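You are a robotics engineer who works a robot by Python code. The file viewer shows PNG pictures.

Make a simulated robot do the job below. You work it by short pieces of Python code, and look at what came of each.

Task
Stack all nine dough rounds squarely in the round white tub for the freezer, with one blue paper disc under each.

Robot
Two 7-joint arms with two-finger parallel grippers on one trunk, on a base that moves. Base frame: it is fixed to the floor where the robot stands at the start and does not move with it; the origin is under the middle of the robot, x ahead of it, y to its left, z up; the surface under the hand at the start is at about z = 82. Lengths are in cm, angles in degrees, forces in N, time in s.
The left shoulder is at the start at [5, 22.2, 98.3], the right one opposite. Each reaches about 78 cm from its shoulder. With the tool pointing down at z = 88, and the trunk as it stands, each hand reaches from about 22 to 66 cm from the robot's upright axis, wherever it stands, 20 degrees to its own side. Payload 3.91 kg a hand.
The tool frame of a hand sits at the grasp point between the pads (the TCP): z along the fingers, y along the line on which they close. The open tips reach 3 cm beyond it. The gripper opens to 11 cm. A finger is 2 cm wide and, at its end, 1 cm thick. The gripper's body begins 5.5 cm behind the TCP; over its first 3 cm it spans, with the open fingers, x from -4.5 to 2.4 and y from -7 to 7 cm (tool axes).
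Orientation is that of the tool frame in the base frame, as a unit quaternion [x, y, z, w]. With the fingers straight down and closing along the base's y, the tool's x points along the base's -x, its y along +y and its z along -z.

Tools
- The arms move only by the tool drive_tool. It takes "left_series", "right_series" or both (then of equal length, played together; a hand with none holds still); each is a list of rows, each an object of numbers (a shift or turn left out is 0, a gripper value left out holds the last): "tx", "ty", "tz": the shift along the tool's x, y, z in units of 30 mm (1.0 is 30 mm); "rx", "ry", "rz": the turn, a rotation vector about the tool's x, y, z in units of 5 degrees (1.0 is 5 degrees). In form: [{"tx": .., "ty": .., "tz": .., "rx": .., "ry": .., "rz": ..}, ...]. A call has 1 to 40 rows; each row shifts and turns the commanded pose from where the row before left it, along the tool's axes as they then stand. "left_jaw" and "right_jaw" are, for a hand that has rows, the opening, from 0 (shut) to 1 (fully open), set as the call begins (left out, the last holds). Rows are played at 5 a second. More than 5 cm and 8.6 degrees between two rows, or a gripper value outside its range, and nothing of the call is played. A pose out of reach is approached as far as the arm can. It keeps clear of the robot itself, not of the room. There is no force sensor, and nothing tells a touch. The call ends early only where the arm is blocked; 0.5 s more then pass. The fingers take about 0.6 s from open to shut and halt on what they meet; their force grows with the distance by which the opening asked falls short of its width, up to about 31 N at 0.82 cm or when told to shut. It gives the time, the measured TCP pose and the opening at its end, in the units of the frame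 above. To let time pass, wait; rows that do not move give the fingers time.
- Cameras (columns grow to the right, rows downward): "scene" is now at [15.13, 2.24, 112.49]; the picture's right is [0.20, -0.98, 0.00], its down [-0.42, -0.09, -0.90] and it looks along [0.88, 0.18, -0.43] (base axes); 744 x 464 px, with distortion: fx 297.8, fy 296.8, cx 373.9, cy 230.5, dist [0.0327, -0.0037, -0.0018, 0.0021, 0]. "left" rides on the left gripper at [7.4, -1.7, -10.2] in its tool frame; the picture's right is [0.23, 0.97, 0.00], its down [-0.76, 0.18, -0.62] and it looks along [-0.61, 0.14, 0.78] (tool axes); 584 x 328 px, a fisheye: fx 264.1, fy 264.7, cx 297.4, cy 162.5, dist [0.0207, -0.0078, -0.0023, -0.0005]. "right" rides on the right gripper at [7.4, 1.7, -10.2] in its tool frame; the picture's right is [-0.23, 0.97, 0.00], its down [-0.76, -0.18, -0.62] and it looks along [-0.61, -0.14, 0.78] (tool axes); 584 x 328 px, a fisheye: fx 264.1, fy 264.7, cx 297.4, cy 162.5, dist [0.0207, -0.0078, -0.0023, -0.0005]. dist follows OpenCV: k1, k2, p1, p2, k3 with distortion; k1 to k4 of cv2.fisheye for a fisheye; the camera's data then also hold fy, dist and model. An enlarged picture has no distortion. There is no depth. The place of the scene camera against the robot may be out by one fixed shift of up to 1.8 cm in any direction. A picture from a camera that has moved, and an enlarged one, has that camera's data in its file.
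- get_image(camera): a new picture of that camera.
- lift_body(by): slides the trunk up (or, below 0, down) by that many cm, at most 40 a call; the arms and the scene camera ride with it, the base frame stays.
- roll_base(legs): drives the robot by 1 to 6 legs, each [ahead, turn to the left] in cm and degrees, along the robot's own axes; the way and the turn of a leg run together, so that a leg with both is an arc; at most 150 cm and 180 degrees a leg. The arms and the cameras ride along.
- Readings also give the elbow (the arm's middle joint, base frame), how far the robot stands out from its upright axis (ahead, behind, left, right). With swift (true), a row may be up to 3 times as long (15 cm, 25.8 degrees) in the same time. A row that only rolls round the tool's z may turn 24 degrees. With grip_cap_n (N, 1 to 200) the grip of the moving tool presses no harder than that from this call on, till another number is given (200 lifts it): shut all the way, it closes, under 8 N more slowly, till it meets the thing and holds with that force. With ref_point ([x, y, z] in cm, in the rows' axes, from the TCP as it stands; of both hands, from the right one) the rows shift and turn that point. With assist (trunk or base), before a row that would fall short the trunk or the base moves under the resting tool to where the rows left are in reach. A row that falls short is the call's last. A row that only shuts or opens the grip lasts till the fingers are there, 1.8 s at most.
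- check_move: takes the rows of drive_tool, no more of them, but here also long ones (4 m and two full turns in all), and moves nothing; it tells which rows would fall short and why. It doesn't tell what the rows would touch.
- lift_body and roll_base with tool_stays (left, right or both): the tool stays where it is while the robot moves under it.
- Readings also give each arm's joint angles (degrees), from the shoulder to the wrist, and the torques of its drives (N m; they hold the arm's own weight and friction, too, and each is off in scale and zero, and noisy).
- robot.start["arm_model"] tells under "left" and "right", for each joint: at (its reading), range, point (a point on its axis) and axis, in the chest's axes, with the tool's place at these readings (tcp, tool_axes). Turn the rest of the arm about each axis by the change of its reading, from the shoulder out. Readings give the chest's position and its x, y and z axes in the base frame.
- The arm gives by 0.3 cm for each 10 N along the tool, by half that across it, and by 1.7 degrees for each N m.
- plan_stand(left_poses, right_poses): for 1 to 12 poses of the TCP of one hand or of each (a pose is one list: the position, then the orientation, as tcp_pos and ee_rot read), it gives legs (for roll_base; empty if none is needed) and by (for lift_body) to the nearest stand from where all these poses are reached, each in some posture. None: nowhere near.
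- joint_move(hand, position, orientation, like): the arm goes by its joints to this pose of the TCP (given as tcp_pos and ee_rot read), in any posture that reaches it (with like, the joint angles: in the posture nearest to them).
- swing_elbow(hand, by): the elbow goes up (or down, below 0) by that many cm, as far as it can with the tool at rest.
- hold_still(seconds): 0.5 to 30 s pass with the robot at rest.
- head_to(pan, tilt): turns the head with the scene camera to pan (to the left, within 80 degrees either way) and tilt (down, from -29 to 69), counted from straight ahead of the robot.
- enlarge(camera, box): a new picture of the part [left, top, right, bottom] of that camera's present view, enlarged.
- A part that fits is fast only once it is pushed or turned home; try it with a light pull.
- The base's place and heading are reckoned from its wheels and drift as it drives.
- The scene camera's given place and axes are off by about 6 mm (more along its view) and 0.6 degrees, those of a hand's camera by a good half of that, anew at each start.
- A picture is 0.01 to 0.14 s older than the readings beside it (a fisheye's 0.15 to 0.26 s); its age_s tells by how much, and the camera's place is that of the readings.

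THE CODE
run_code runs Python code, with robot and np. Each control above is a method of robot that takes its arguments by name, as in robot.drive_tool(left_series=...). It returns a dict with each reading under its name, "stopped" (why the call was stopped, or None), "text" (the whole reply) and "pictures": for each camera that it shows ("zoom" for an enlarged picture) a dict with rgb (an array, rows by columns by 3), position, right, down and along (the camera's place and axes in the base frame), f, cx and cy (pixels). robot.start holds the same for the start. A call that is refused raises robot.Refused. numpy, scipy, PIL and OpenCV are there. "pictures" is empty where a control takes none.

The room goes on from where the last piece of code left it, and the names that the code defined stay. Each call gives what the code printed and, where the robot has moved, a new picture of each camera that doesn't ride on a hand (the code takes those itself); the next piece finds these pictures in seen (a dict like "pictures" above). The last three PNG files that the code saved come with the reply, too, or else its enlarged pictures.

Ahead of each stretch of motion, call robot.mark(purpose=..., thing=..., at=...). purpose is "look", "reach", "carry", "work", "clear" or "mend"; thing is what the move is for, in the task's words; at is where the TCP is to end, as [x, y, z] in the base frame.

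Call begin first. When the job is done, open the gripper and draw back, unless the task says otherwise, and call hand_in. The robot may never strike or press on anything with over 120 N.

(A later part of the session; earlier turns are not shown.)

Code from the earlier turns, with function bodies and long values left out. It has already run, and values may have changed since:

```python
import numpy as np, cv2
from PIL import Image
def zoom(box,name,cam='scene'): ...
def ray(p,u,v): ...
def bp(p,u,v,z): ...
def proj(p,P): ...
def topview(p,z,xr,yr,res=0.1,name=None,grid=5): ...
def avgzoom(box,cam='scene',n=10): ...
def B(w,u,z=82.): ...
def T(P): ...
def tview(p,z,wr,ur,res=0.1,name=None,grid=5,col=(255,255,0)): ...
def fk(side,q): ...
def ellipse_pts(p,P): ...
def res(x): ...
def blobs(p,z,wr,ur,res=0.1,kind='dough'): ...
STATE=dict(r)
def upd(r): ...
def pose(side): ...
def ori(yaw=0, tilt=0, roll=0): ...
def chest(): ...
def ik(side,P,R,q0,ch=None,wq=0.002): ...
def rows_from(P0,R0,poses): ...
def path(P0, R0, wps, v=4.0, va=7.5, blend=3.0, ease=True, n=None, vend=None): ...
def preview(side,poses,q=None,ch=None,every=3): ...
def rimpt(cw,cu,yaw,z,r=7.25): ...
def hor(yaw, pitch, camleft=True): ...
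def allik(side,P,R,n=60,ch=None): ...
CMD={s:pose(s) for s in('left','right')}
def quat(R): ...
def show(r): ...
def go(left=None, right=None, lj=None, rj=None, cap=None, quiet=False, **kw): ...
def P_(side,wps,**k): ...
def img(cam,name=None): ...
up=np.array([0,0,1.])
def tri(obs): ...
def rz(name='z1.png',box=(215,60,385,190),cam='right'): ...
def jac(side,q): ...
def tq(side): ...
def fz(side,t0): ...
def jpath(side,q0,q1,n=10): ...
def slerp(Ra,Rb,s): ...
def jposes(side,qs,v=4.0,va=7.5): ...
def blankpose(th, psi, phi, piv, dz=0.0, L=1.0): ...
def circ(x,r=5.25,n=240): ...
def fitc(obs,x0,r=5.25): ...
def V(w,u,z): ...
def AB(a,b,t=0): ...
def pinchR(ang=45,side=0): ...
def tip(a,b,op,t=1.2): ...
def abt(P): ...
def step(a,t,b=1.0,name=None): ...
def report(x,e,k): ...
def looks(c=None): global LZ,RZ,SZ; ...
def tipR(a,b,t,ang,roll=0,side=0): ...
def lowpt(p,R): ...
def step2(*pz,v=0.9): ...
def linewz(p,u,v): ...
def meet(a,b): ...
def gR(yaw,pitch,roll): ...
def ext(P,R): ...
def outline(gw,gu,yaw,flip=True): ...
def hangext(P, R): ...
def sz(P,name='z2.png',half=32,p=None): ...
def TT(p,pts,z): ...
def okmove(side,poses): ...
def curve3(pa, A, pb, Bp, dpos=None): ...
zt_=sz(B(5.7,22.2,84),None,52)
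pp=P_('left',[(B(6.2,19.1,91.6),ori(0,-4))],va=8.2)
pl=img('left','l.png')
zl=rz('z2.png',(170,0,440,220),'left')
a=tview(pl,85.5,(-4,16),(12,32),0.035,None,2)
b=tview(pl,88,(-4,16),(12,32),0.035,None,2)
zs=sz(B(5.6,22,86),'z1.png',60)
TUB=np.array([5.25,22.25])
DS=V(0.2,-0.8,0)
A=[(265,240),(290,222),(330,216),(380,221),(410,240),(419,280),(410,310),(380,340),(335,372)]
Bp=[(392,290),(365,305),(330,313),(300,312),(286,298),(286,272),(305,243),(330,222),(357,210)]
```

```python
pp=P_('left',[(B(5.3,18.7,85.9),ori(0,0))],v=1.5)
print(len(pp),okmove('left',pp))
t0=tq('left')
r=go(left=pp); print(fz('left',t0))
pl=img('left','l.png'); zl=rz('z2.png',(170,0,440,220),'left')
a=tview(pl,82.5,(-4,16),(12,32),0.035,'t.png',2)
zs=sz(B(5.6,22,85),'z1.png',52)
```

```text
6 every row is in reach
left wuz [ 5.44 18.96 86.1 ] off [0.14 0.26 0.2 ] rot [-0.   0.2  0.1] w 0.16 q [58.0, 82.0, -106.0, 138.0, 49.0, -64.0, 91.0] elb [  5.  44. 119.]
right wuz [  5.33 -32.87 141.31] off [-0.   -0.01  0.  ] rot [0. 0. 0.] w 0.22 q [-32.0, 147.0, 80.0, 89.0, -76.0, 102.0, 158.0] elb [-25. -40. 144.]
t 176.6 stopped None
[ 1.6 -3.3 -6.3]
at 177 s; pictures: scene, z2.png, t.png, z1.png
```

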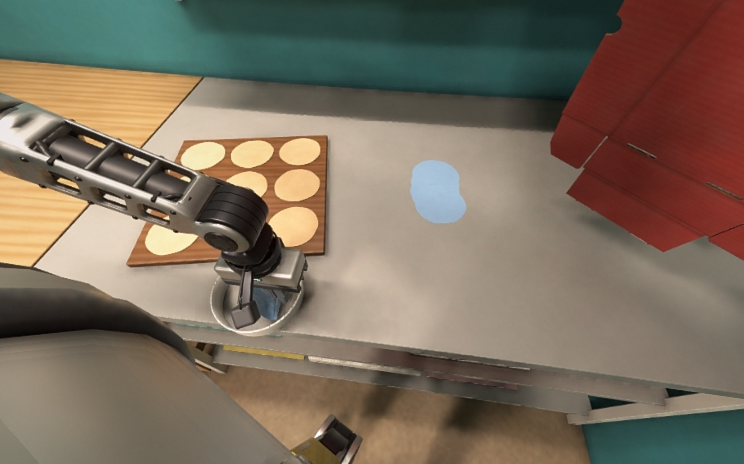

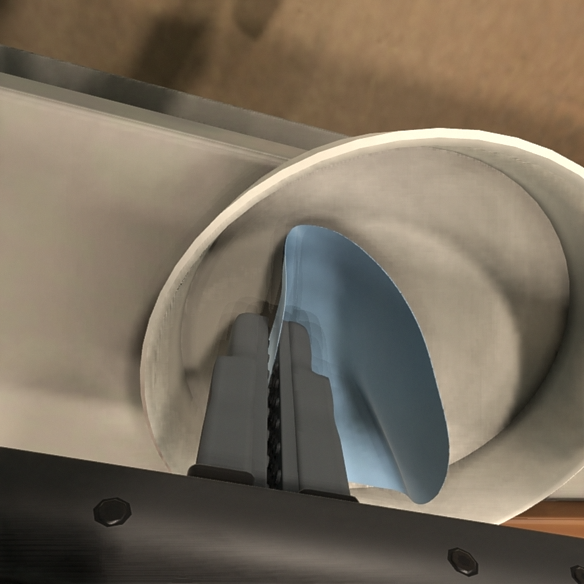

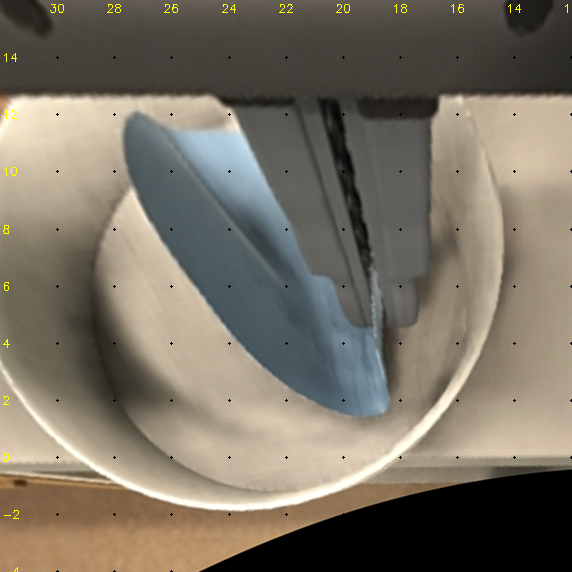

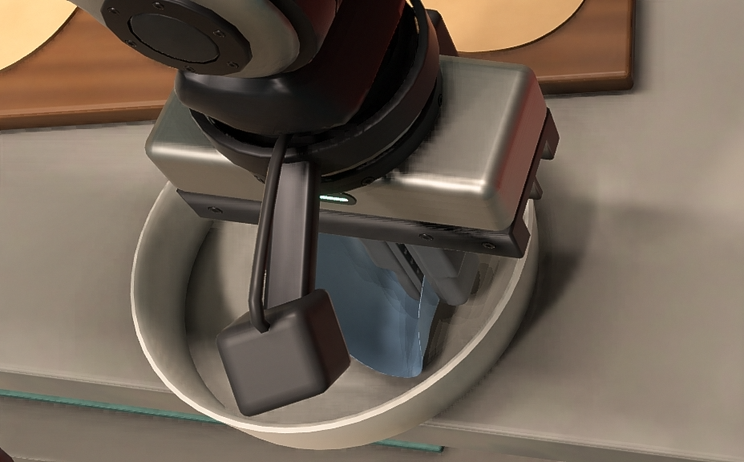

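```python
robot.mark(purpose='clear',thing='blue paper disc',at=B(5.3,18.9,89).tolist())
r=go(left=[CMD['left']]*3,lj=2.2,cap=200,quiet=True)
pl=img('left'); zl=rz('z1.png',(170,0,440,220),'left')
pp=P_('left',[(B(5.3,18.9,89.2),ori(0,0))],v=1.5)
r=go(left=pp)
pl=img('left','l.png'); zl=rz('z2.png',(170,0,440,220),'left')
a=tview(pl,82.5,(-4,16),(12,32),0.035,'t.png',2)
```

```text
left wuz [ 5.28 19.07 89.36] off [-0.02  0.17  0.16] rot [-0.   0.1  0.1] w 2.17 q [61.0, 87.0, -102.0, 142.0, 54.0, -67.0, 88.0] elb [  3.  45. 120.]
right wuz [  5.34 -32.88 141.3 ] off [ 0.01 -0.01 -0.01] rot [0. 0. 0.] w 0.22 q [-32.0, 147.0, 80.0, 89.0, -76.0, 102.0, 158.0] elb [-25. -40. 144.]
t 178.7 stopped None
at 179 s; pictures: scene, l.png, z2.png, t.png
```

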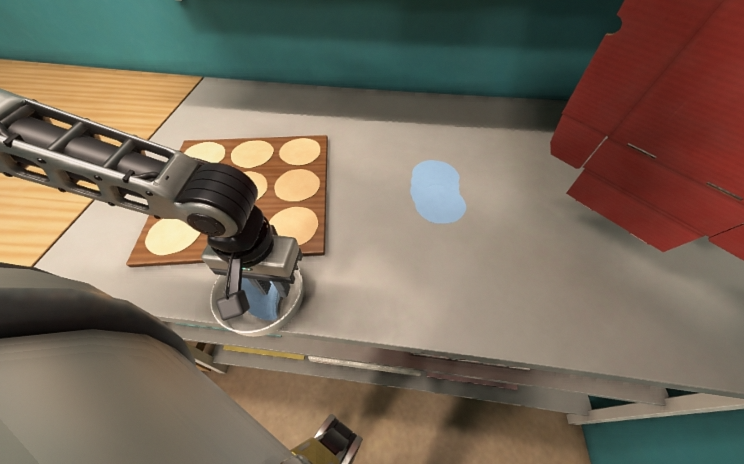

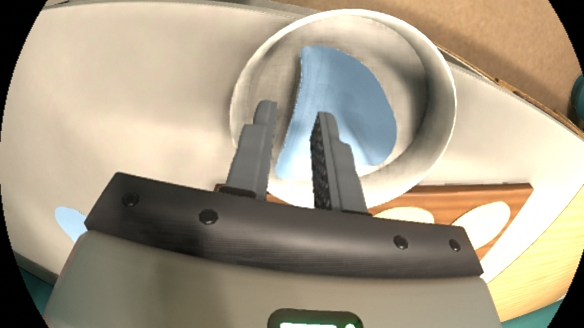

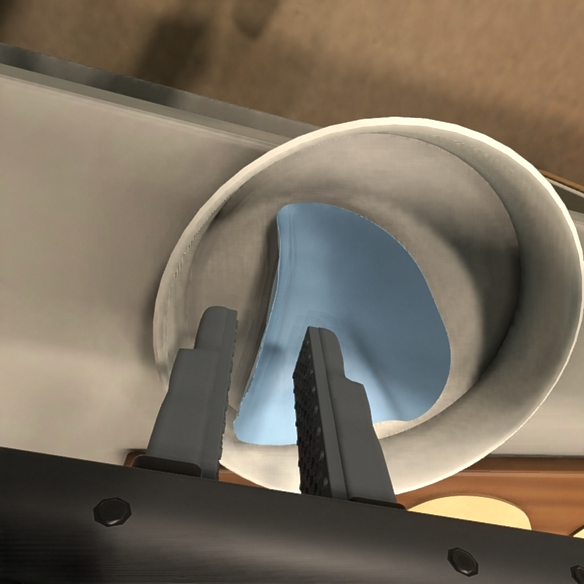

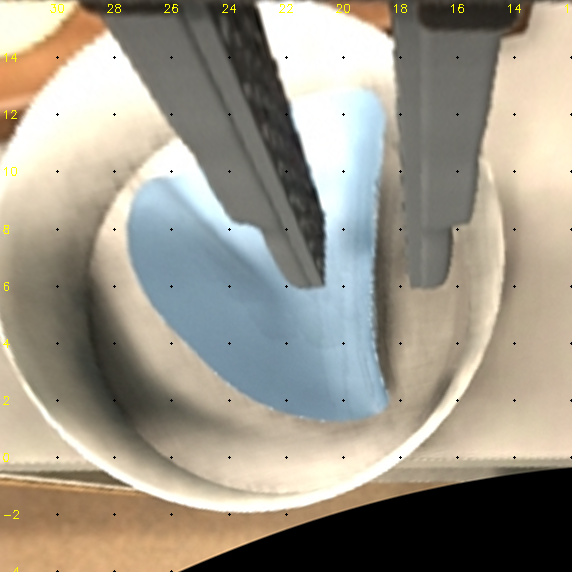

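```python
def tips(P,R,op):
    return [T(P+R@np.array([0,s*(op/2+0.5),3])).round(2) for s in(1,-1)]
Ri=ori(0,0,-4)
print(tips(B(6.2,20.8,85.5),Ri,0.4),tips(B(6.2,19.6,85.5),Ri,3))
robot.mark(purpose='mend',thing='bent blue paper disc',at=B(6.2,20.8,85.4).tolist())
pp=P_('left',[(B(6.2,20.8,88.3),Ri),(B(6.2,20.8,86.3),Ri)],v=1.2,blend=0.8)
r=go(left=pp,lj=0.4,quiet=True); t0=tq('left'); print(T(pose('left')[0]).round(2))
r=go(left=P_('left',[(B(6.2,20.8,85.3),Ri)],v=0.5)); print(fz('left',t0))
pl=img('left','l.png'); zl=rz('z2.png',(170,0,440,220),'left')
a=tview(pl,82.5,(-4,16),(12,32),0.035,'t.png',2)
```

```text
[array([ 6.2 , 21.29, 82.46]), array([ 6.2 , 19.89, 82.56])] [array([ 6.2 , 21.39, 82.37]), array([ 6.2 , 17.4 , 82.65])]
[ 6.24 20.78 86.26]
left wuz [ 6.31 21.08 85.57] off [0.11 0.28 0.27] rot [0.1 0.1 0.3] w 0.36 q [56.0, 89.0, -105.0, 135.0, 51.0, -54.0, 83.0] elb [  2.  46. 121.]
right wuz [  5.29 -32.9  141.31] off [-0.04 -0.03  0.  ] rot [ 0.1  0.  -0.1] w 0.22 q [-32.0, 147.0, 80.0, 89.0, -76.0, 102.0, 158.0] elb [-25. -40. 144.]
t 181.2 stopped None
[-0.9  1.6 10.7]
at 181 s; pictures: scene, l.png, z2.png, t.png
```

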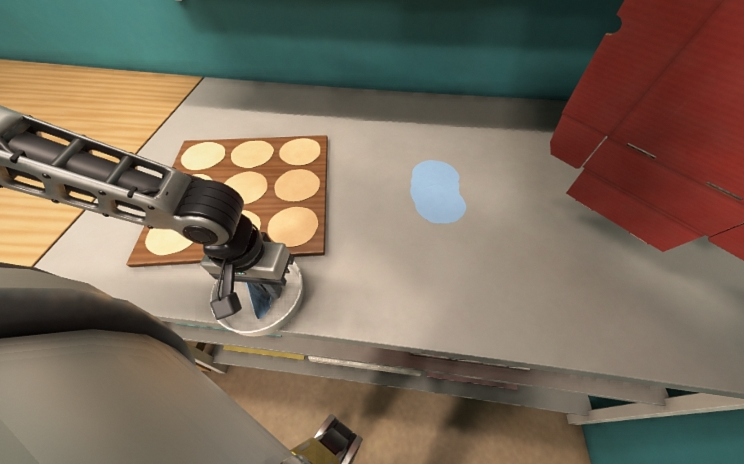

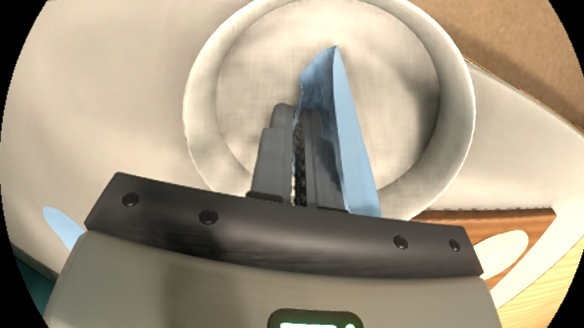

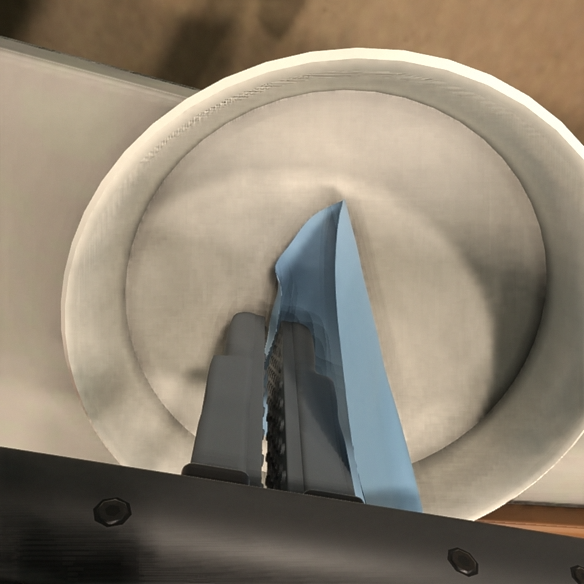

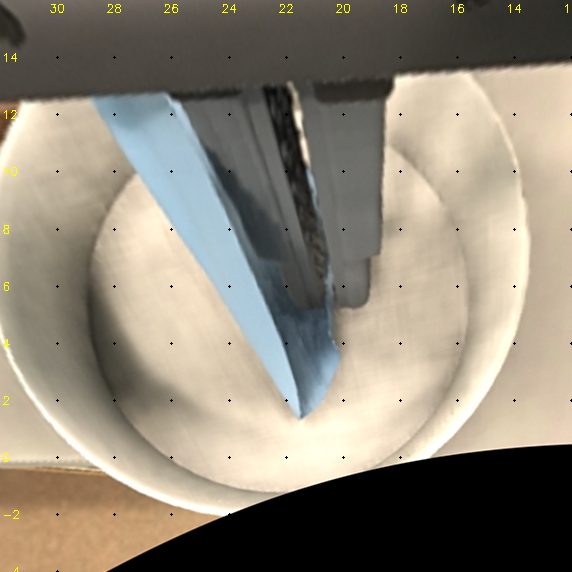

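```python
robot.mark(purpose='mend',thing='bent blue paper disc',at=B(6.2,21.8,91).tolist())
pp=P_('left',[(B(6.2,21.0,86.6),Ri),(B(6.2,21.8,91),ori(0,-3,-2))],v=1.5,blend=0.8)
print(okmove('left',pp))
r=go(left=pp,lj=1.6)
pl=img('left','l.png'); zl=rz('z2.png',(170,0,440,220),'left')
a=tview(pl,82.5,(-4,16),(12,32),0.035,'t.png',2)
zs=sz(B(5.6,22,85),'z1.png',52)
```

```text
every row is in reach
left wuz [ 6.16 22.13 91.05] off [-0.04  0.33  0.05] rot [ 0.1 -0.2  0.2] w 1.57 q [62.0, 97.0, -99.0, 142.0, 66.0, -64.0, 74.0] elb [ -1.  47. 123.]
right wuz [  5.35 -32.9  141.28] off [ 0.02 -0.04 -0.03] rot [-0.1 -0.1 -0.1] w 0.22 q [-32.0, 147.0, 80.0, 88.0, -76.0, 102.0, 157.0] elb [-25. -40. 145.]
t 182.7 stopped None
at 183 s; pictures: scene, z2.png, t.png, z1.png
```

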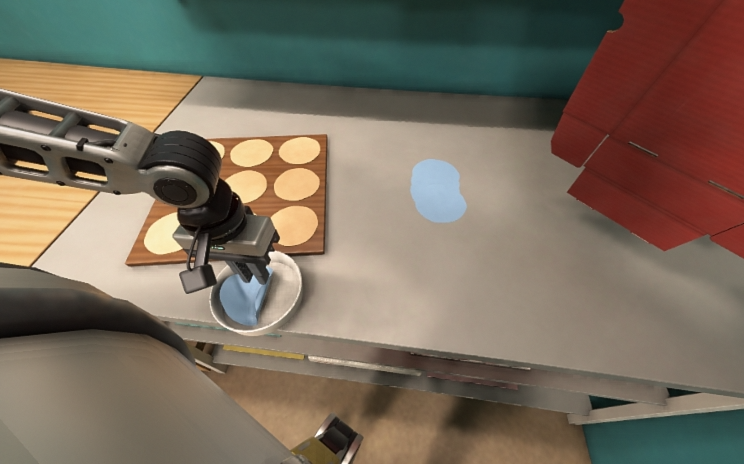

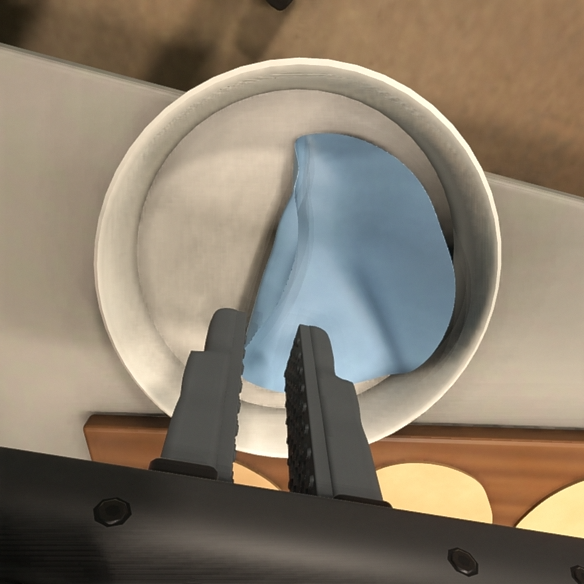

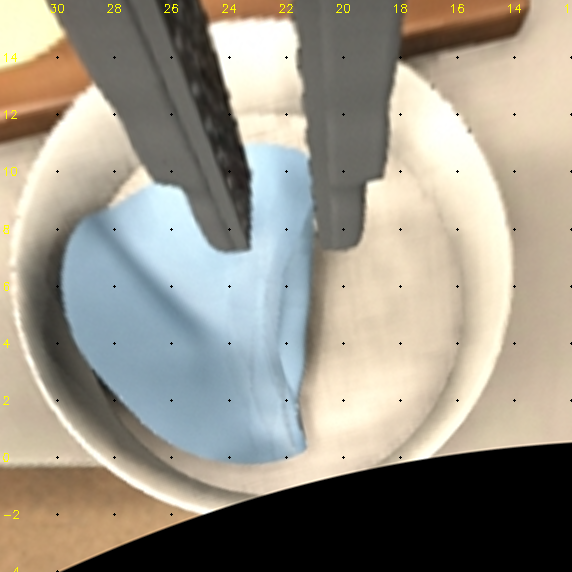

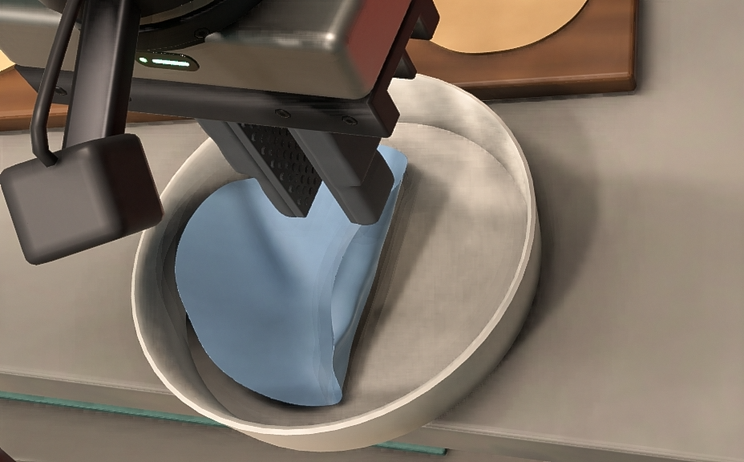

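```python
def hold_pose(tip,R,op,s=1): return (B(*tip)-R@np.array([0,s*(op/2+0.5),3]),R)
tip=[5.2,24.8,82.36]
robot.mark(purpose='mend',thing='bent blue paper disc',at=hold_pose(tip,Ri,0.3)[0].tolist())
P1=hold_pose(tip,Ri,0.3)[0]
pp=P_('left',[(P1+up*4.2,Ri),(P1+up*0.8,Ri)],v=1.5,blend=0.8)
print(okmove('left',pp))
r=go(left=pp,lj=0.3,quiet=True); t0=tq('left')
r=go(left=P_('left',[(P1,Ri)],v=0.5),quiet=True); print(T(pose('left')[0]).round(2),fz('left',t0))
zl=rz('z1.png',(170,0,440,220),'left')
for op in (1.5,2.8):
    r=go(left=[hold_pose(tip,Ri,op)],lj=op,quiet=True); print(op,STATE['left_width'],T(pose('left')[0]).round(2),fz('left',t0))
pl=img('left'); zl=rz('z2.png',(170,0,440,220),'left')
a=tview(pl,82.5,(-4,16),(12,32),0.035,'t.png',2)
```

```text
every row is in reach
[ 5.24 24.48 85.57] [ 1.9 -0.2  1.4]
1.5 1.26 [ 5.26 23.88 85.6 ] [-0.6  1.7  2.5]
2.8 2.78 [ 5.2  23.31 85.61] [0.1 1.7 2.3]
at 187 s; pictures: scene, z1.png, z2.png, t.png
```

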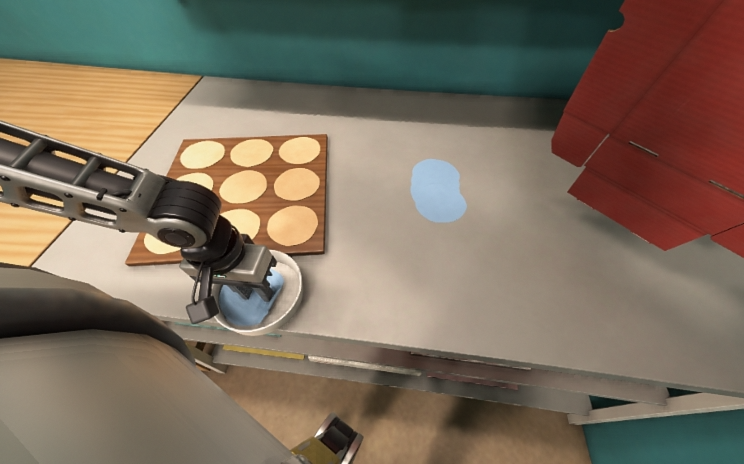

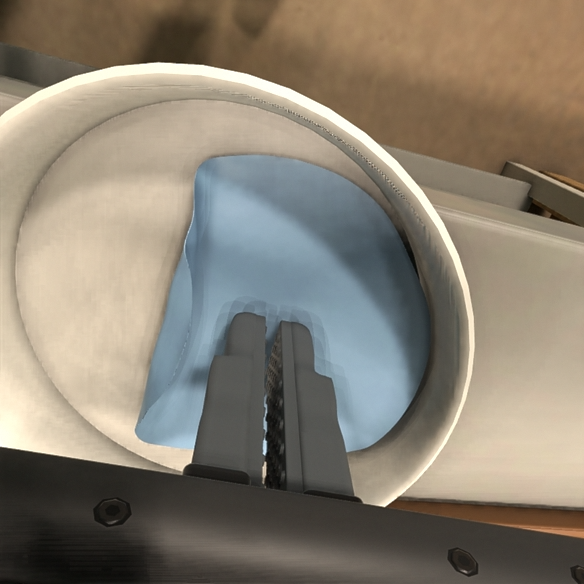

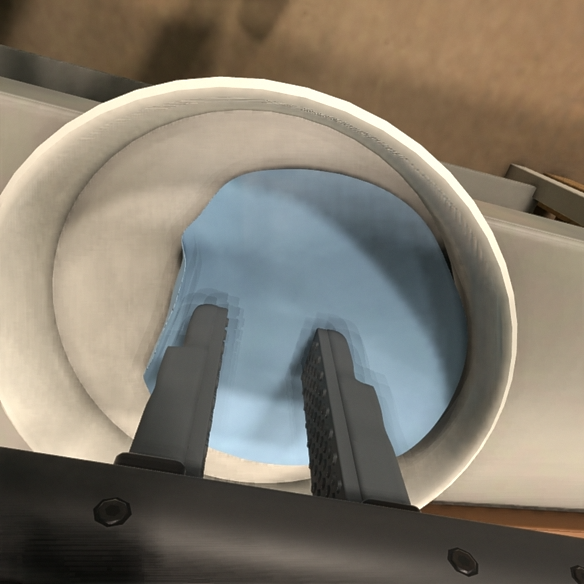

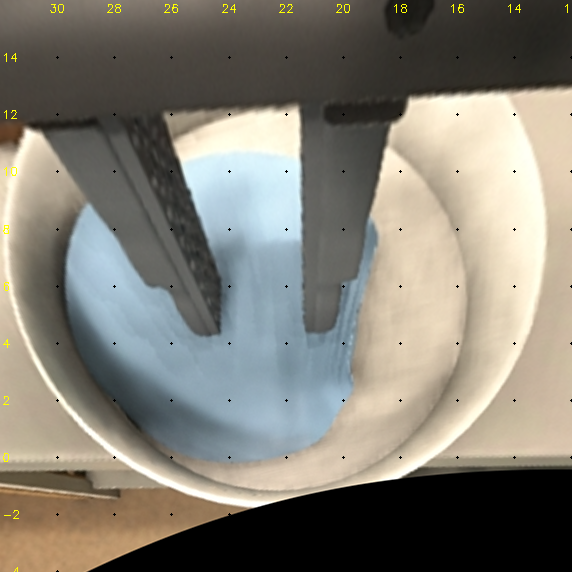

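```python
tip=[5.2,24.8,82.28]
Ri2=ori(0,0,-1.5)
for op,R_ in ((3.9,ori(0,0,-2.5)),(4.9,Ri2)):
    r=go(left=[hold_pose(tip,R_,op)],lj=op,quiet=True); print(op,STATE['left_width'],T(pose('left')[0]).round(2),fz('left',t0))
zl=rz('z1.png',(170,0,440,220),'left')
tip2=[5.3,23.0,82.25]
r=go(left=P_('left',[hold_pose(tip2,ori(0,0,0),4.9)],v=0.8),quiet=True); print(T(pose('left')[0]).round(2),fz('left',t0))
pl=img('left'); zl=rz('z2.png',(170,0,440,220),'left')
a=tview(pl,82.5,(-4,16),(12,32),0.035,'t.png',2)
```

```text
3.9 3.88 [ 5.18 22.53 85.51] [-0.8  3.3  4.4]
4.9 4.84 [ 5.3  22.13 85.56] [-0.4  0.7  1.6]
[ 5.27 20.27 85.45] [-1.6  2.8  2.7]
at 190 s; pictures: scene, z1.png, z2.png, t.png
```

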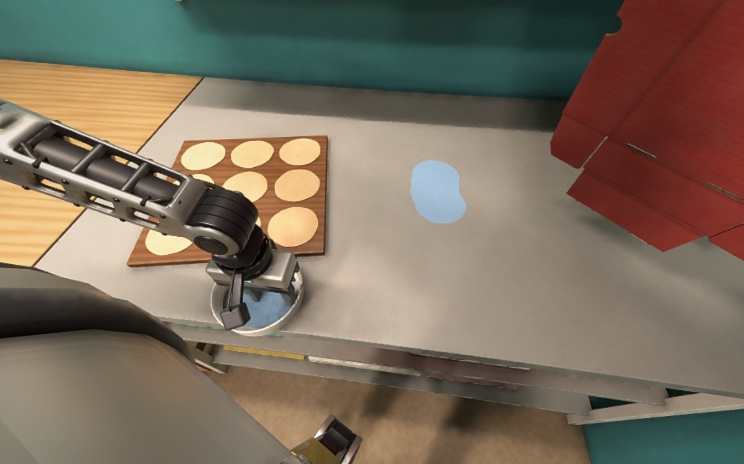

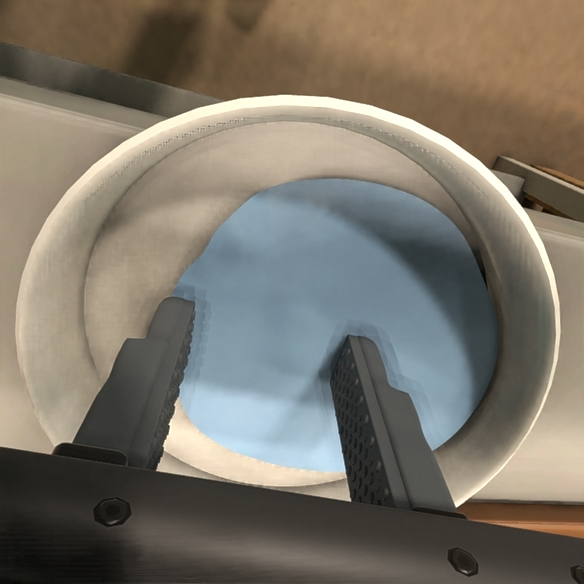

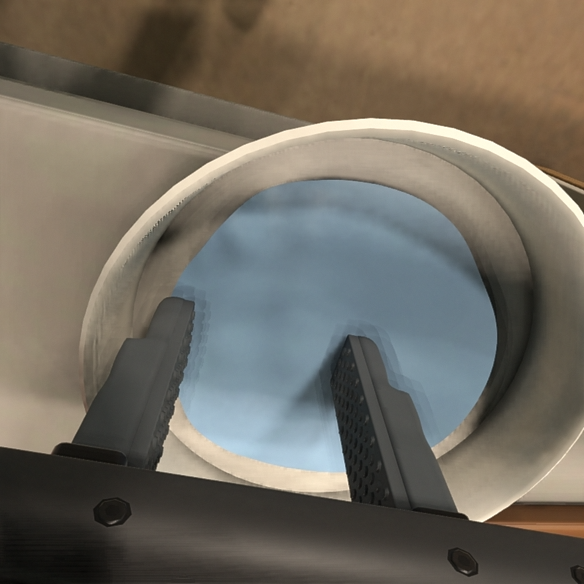

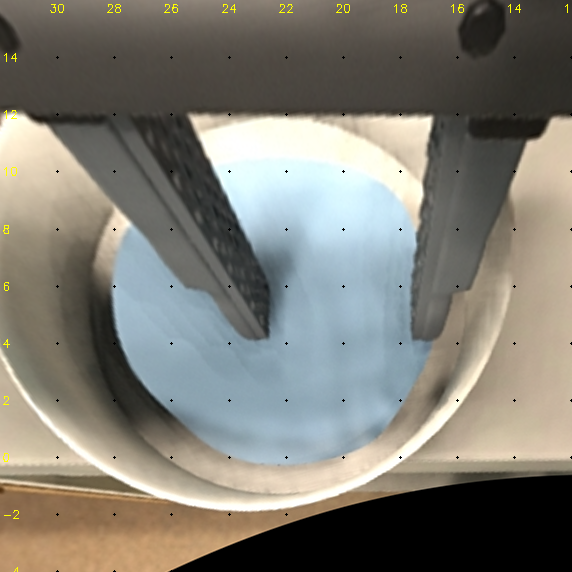

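```python
robot.mark(purpose='reach',thing='dough round',at=B(20.6,21.4,86.6).tolist())
pp=P_('left',[(B(5.4,20.3,90.5),ori(0,-2)),(B(20.6,21.4,91),ori(0,0))],blend=2.2,v=3.5)
print(okmove('left',pp))
r=go(left=pp[:2],quiet=True) if False else None
r=go(left=pp)
pl=img('left','l.png')
a=tview(pl,83.5,(10,32),(10,34),0.035,'t.png',2)
zs=sz(B(5.6,22,85),'z1.png',52)
print(blobs(pl,83.5,(10,50),(10,56)))
```

```text
every row is in reach
left wuz [20.47 21.77 91.18] off [-0.13  0.37  0.18] rot [0.1 0.  0.1] w 4.85 q [72.0, 82.0, -96.0, 114.0, 78.0, -70.0, 59.0] elb [  5.  44. 120.]
right wuz [  5.34 -32.88 141.31] off [ 0.01 -0.01  0.  ] rot [0. 0. 0.] w 0.22 q [-32.0, 147.0, 80.0, 89.0, -77.0, 102.0, 158.0] elb [-25. -40. 144.]
t 192.4 stopped None
[(np.float64(27.89), np.float64(36.07), np.float64(8.04)), (np.float64(29.8), np.float64(23.5), np.float64(7.82)), (np.float64(28.41), np.float64(12.08), np.float64(5.59)), (np.float64(19.96), np.float64(21.6), np.float64(9.32)), (np.float64(17.78), np.float64(32.45), np.float64(10.17)), (np.float64(13.62), np.float64(43.16), np.float64(7.73))]
at 192 s; pictures: scene, l.png, t.png, z1.png
```

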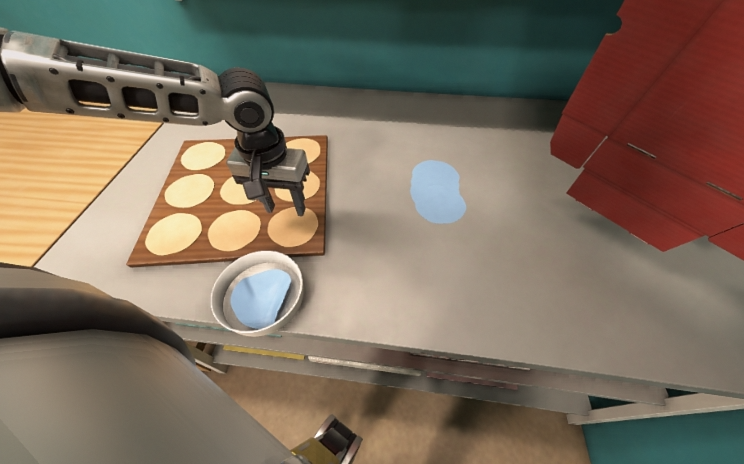

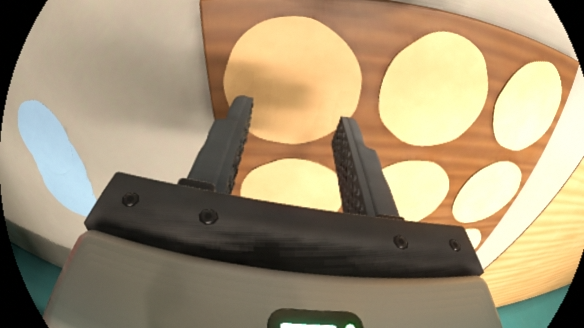

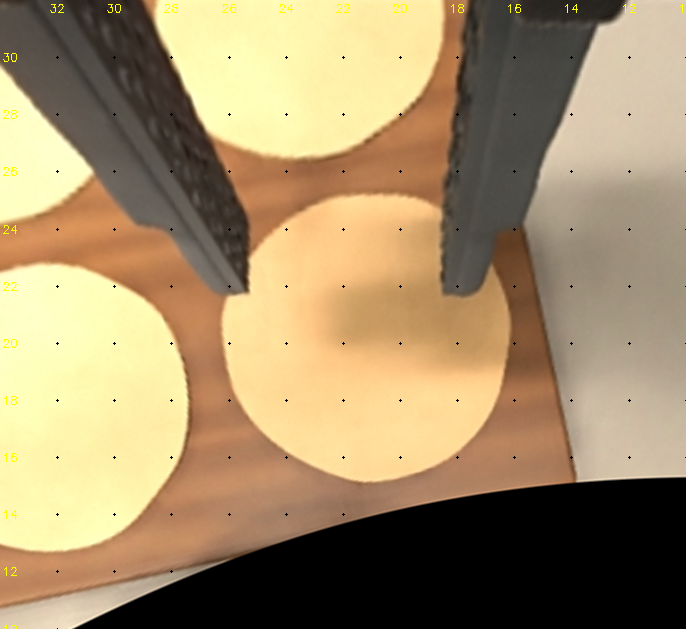

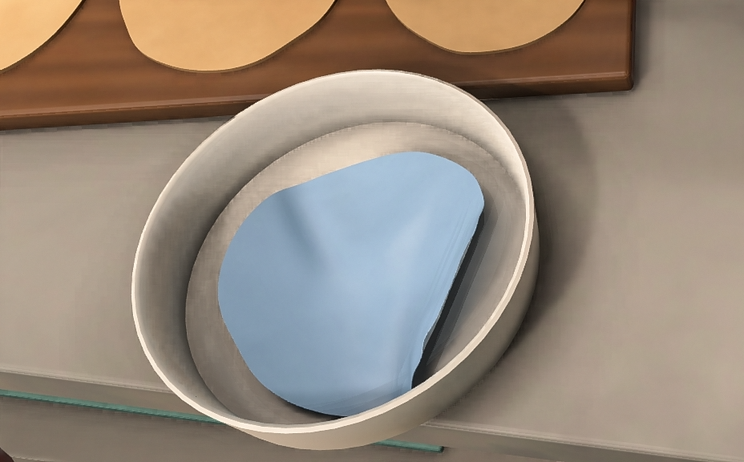

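```python
R0_=ori(0,0)
c=np.array([20.25,21.0])
robot.mark(purpose='reach',thing='dough round',at=B(*c,86.4).tolist())
r=go(left=P_('left',[(B(*c,87.1),R0_)],v=2),lj=7,quiet=True); t0=tq('left'); print(T(pose('left')[0]).round(2))
r=go(left=P_('left',[(B(*c,86.3),R0_)],v=0.6),quiet=True); print(T(pose('left')[0]).round(2),fz('left',t0))
pl=img('left'); zl=rz('z2.png',(160,20,440,230),'left')
zs=sz(B(*c,84.5),'z1.png',30)
```

```text
[20.04 21.28 86.97]
[20.2  21.18 86.66] [-2.4  2.1 10. ]
at 194 s; pictures: scene, z2.png, z1.png
```

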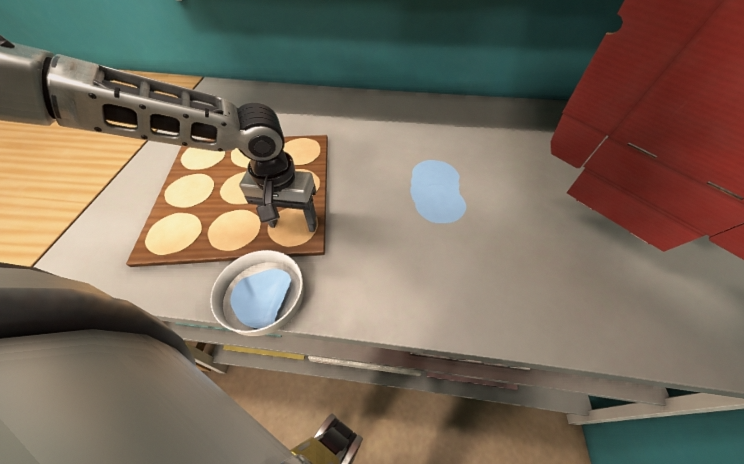

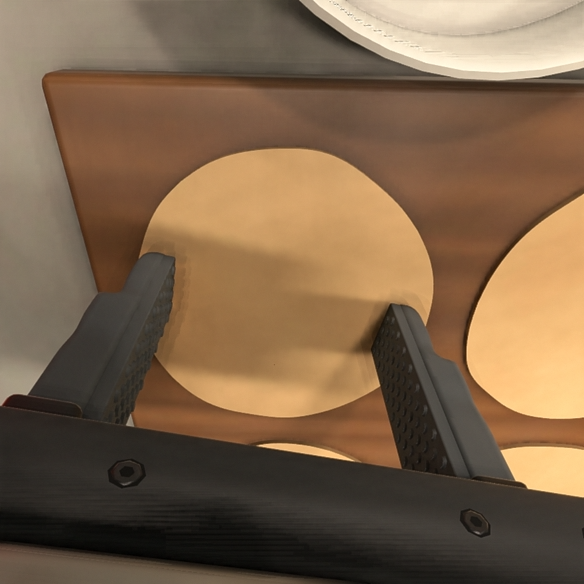

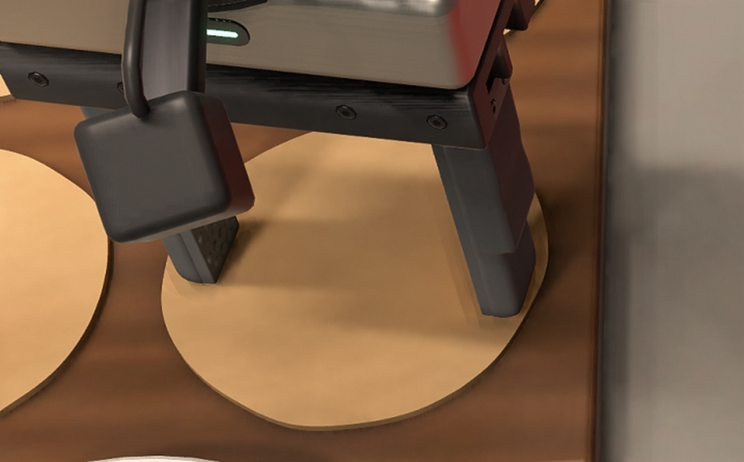

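```python
robot.mark(purpose='work',thing='dough round',at=B(*c,86.4).tolist())
r=go(left=[(B(*c,86.4),R0_)]*2,lj=3.5,quiet=True); print(STATE['left_width'],T(pose('left')[0]).round(2),fz('left',t0))
pl=img('left'); zl=rz('z2.png',(160,20,440,230),'left')
zs=sz(B(*c,84.5),'z1.png',30)
```

```text
3.53 [20.24 21.15 86.66] [-1.2  1.2  5.7]
at 197 s; pictures: scene, z2.png, z1.png
```

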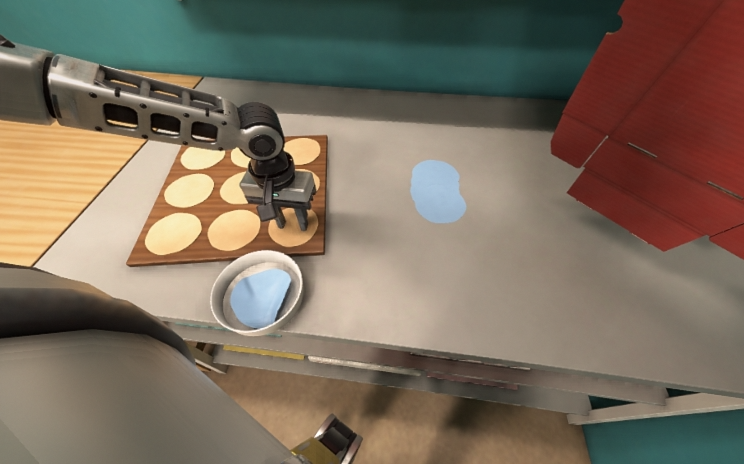

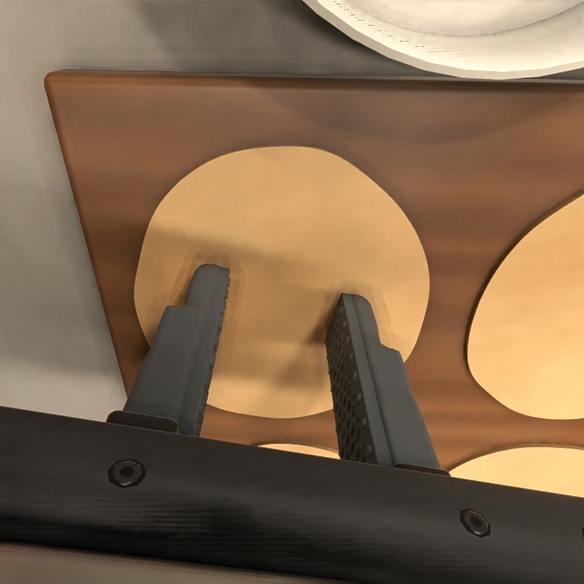

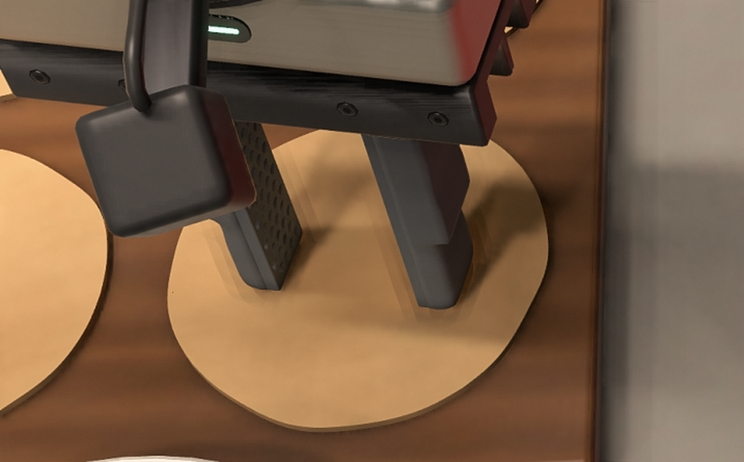

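```python
r=go(left=[(B(*c,86.9),R0_)]*1,quiet=True)
r=go(left=[(B(*c,86.9),R0_),(B(*c,86.9),R0_),(B(*c,86.3),R0_),(B(*c,85.6),R0_)],lj=7,quiet=True); print(STATE['left_width'],T(pose('left')[0]).round(2),fz('left',t0)); show(r)
for op in (6.4,5.8):
    r=go(left=[CMD['left']],lj=op,quiet=True); print(STATE['left_width'],T(pose('left')[0]).round(2),fz('left',t0))
pl=img('left'); zl=rz('z2.png',(160,20,440,230),'left')
zs=sz(B(*c,84.5),'z1.png',30)
```

```text
6.95 [20.25 21.18 86.6 ] [-2.7  3.8 22.9]
left wuz [20.25 21.18 86.6 ] off [-0.    0.18  1.  ] rot [ 0.  -0.1  0.2] w 6.95 q [71.0, 78.0, -104.0, 110.0, 74.0, -62.0, 62.0] elb [  7.  43. 119.]
right wuz [  5.03 -32.87 141.46] off [-0.3  -0.    0.15] rot [ 0.2 -0.   0.1] w 0.22 q [-32.0, 147.0, 80.0, 89.0, -76.0, 102.0, 158.0] elb [-25. -40. 144.]
t 198.4 stopped None
6.54 [20.21 21.01 86.53] [-2.7  2.9 22.6]
5.8 [20.25 20.99 86.53] [-3.3  2.6 23.2]
at 200 s; pictures: scene, z2.png, z1.png
```

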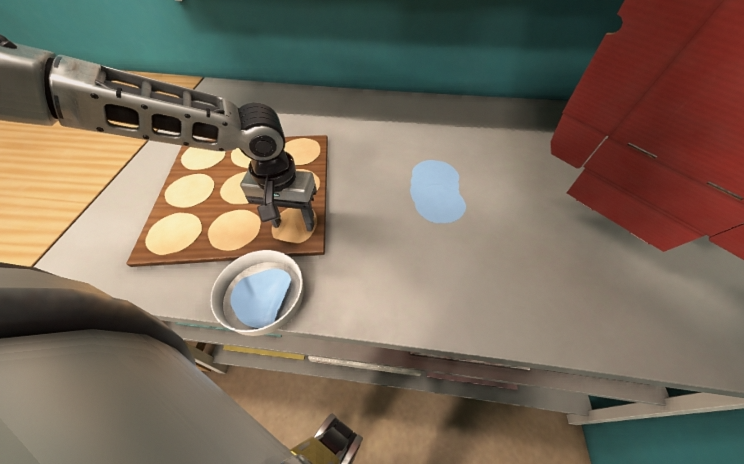

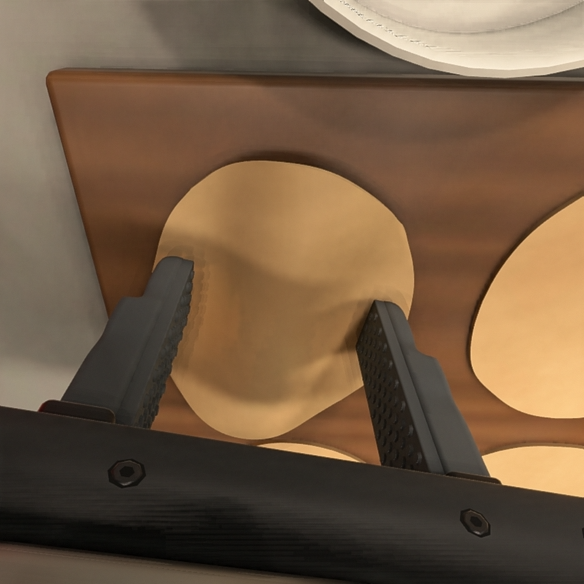

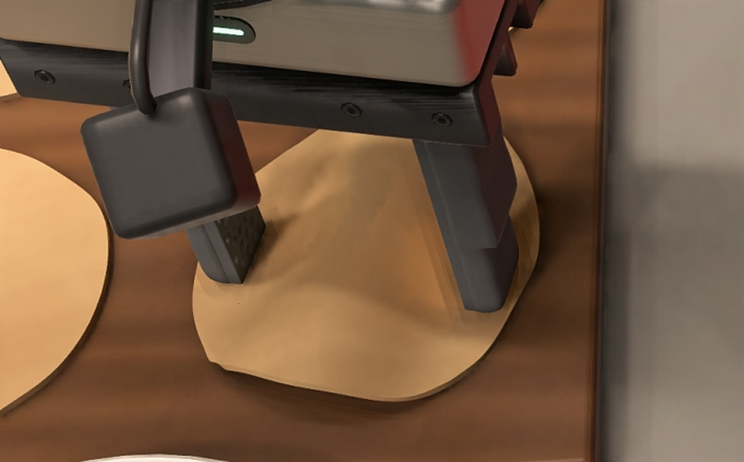

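```python
r=go(left=[(B(*c,85.9),R0_)],lj=3.8,quiet=True); print(STATE['left_width'],T(pose('left')[0]).round(2),fz('left',t0))
zl=rz('z3.png',(160,20,440,230),'left')
r=go(left=[(B(*c,86.0),R0_)],lj=1.8,quiet=True); print(STATE['left_width'],T(pose('left')[0]).round(2),fz('left',t0))
pl=img('left'); zl=rz('z2.png',(160,20,440,230),'left')
zs=sz(B(*c,84.5),'z1.png',30)
```

```text
3.83 [20.26 21.03 86.54] [ 2.2  0.9 13.6]
1.88 [20.36 21.07 86.49] [-0.4  0.3 12. ]
at 201 s; pictures: scene, z3.png, z2.png, z1.png
```

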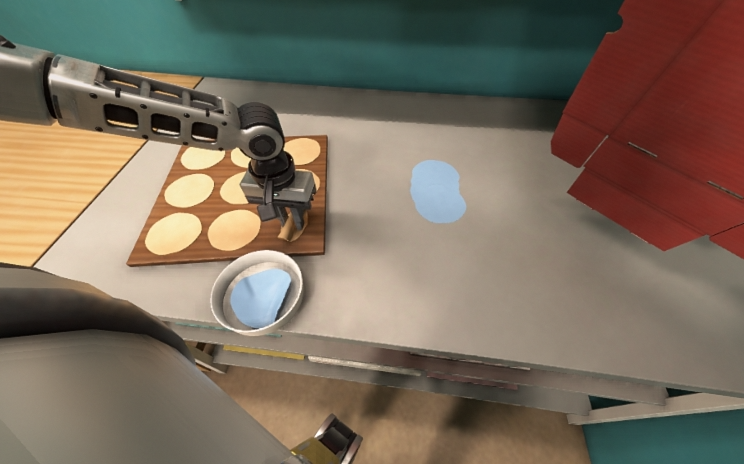

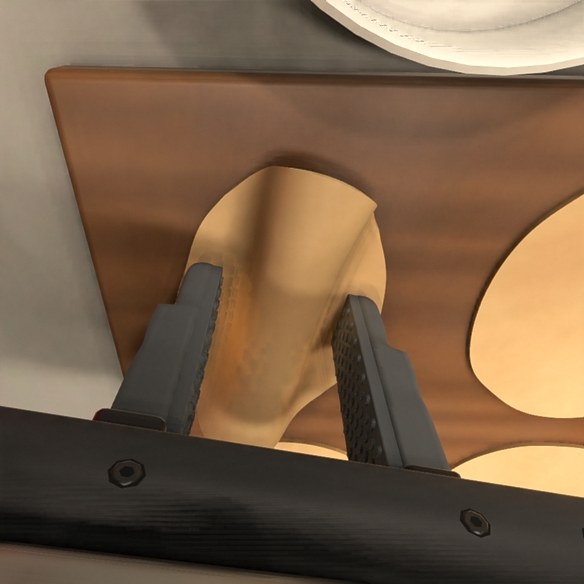

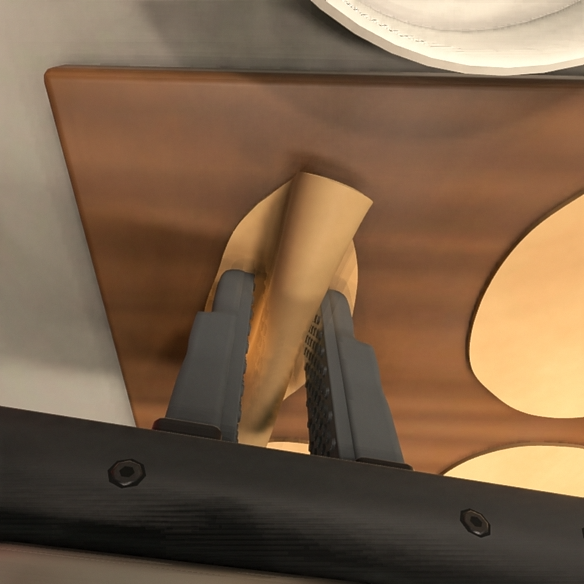

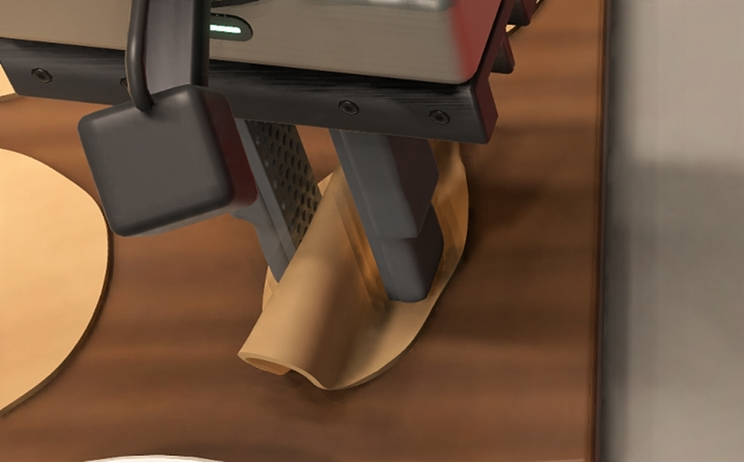

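```python
r=go(left=[(B(*c,86.2),R0_)],lj=0.8,quiet=True); print(STATE['left_width'],T(pose('left')[0]).round(2),fz('left',t0))
robot.mark(purpose='carry',thing='dough round',at=B(*TUB,86).tolist())
r=go(left=P_('left',[(B(20,21.05,89.0),R0_)],v=1.5),quiet=True); print(STATE['left_width'],T(pose('left')[0]).round(2))
pl=img('left'); zl=rz('z2.png',(160,20,440,230),'left')
zs=sz(B(*c,86),'z1.png',30)
```

```text
0.84 [20.34 21.03 86.5 ] [-1.3  0.  12.2]
0.46 [19.88 21.34 89.02]
at 205 s; pictures: scene, z2.png, z1.png
```

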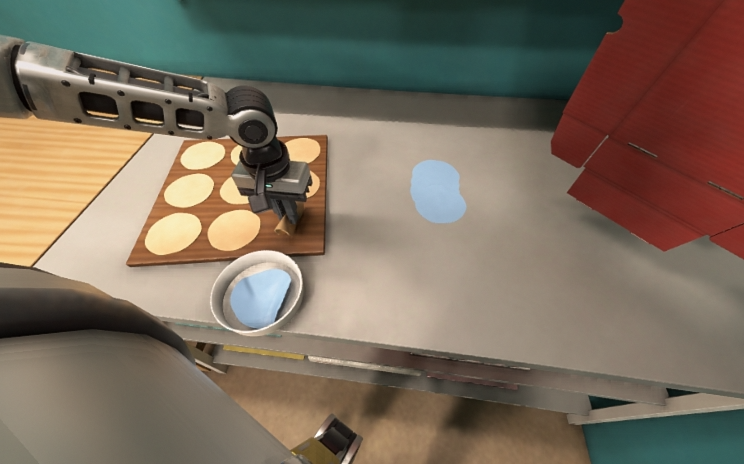

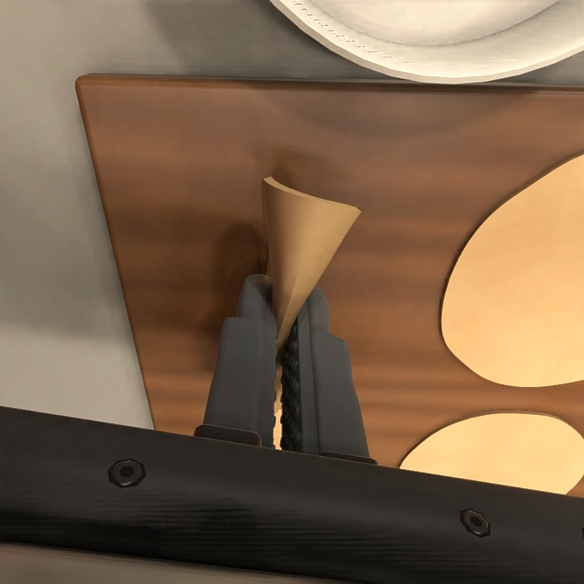

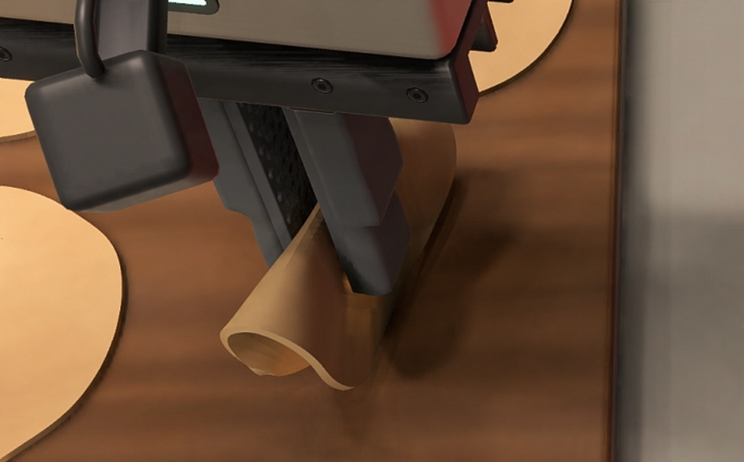

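```python
ct=np.array([5.3,22.0])
pp=P_('left',[(B(18,21.2,91.8),R0_),(B(6.2,22,91.6),ori(0,-4)),(B(*ct,87.8),R0_)],v=3,blend=2)
print(okmove('left',pp),[T(p[0]).round(1).tolist() for p in pp])
r=go(left=pp)
pl=img('left'); zl=rz('z2.png',(160,20,440,230),'left')
zs=sz(B(*ct,85),'z1.png',40)
```

```text
every row is in reach [[19.4, 21.1, 89.8], [17.6, 21.2, 91.5], [14.8, 21.4, 91.7], [11.8, 21.6, 91.7], [8.8, 21.8, 91.6], [6.4, 22.0, 91.0], [5.5, 22.0, 88.7], [5.3, 22.0, 87.8]]
left wuz [ 5.45 22.25 87.74] off [ 0.15  0.25 -0.06] rot [ 0.2 -0.1  0.2] w 0.82 q [62.0, 93.0, -108.0, 140.0, 52.0, -61.0, 82.0] elb [  1.  46. 122.]
right wuz [  5.27 -32.9  141.39] off [-0.06 -0.04  0.08] rot [0. 0. 0.] w 0.22 q [-32.0, 147.0, 80.0, 88.0, -76.0, 102.0, 158.0] elb [-25. -40. 144.]
t 210.5 stopped None
at 210 s; pictures: scene, z2.png, z1.png
```

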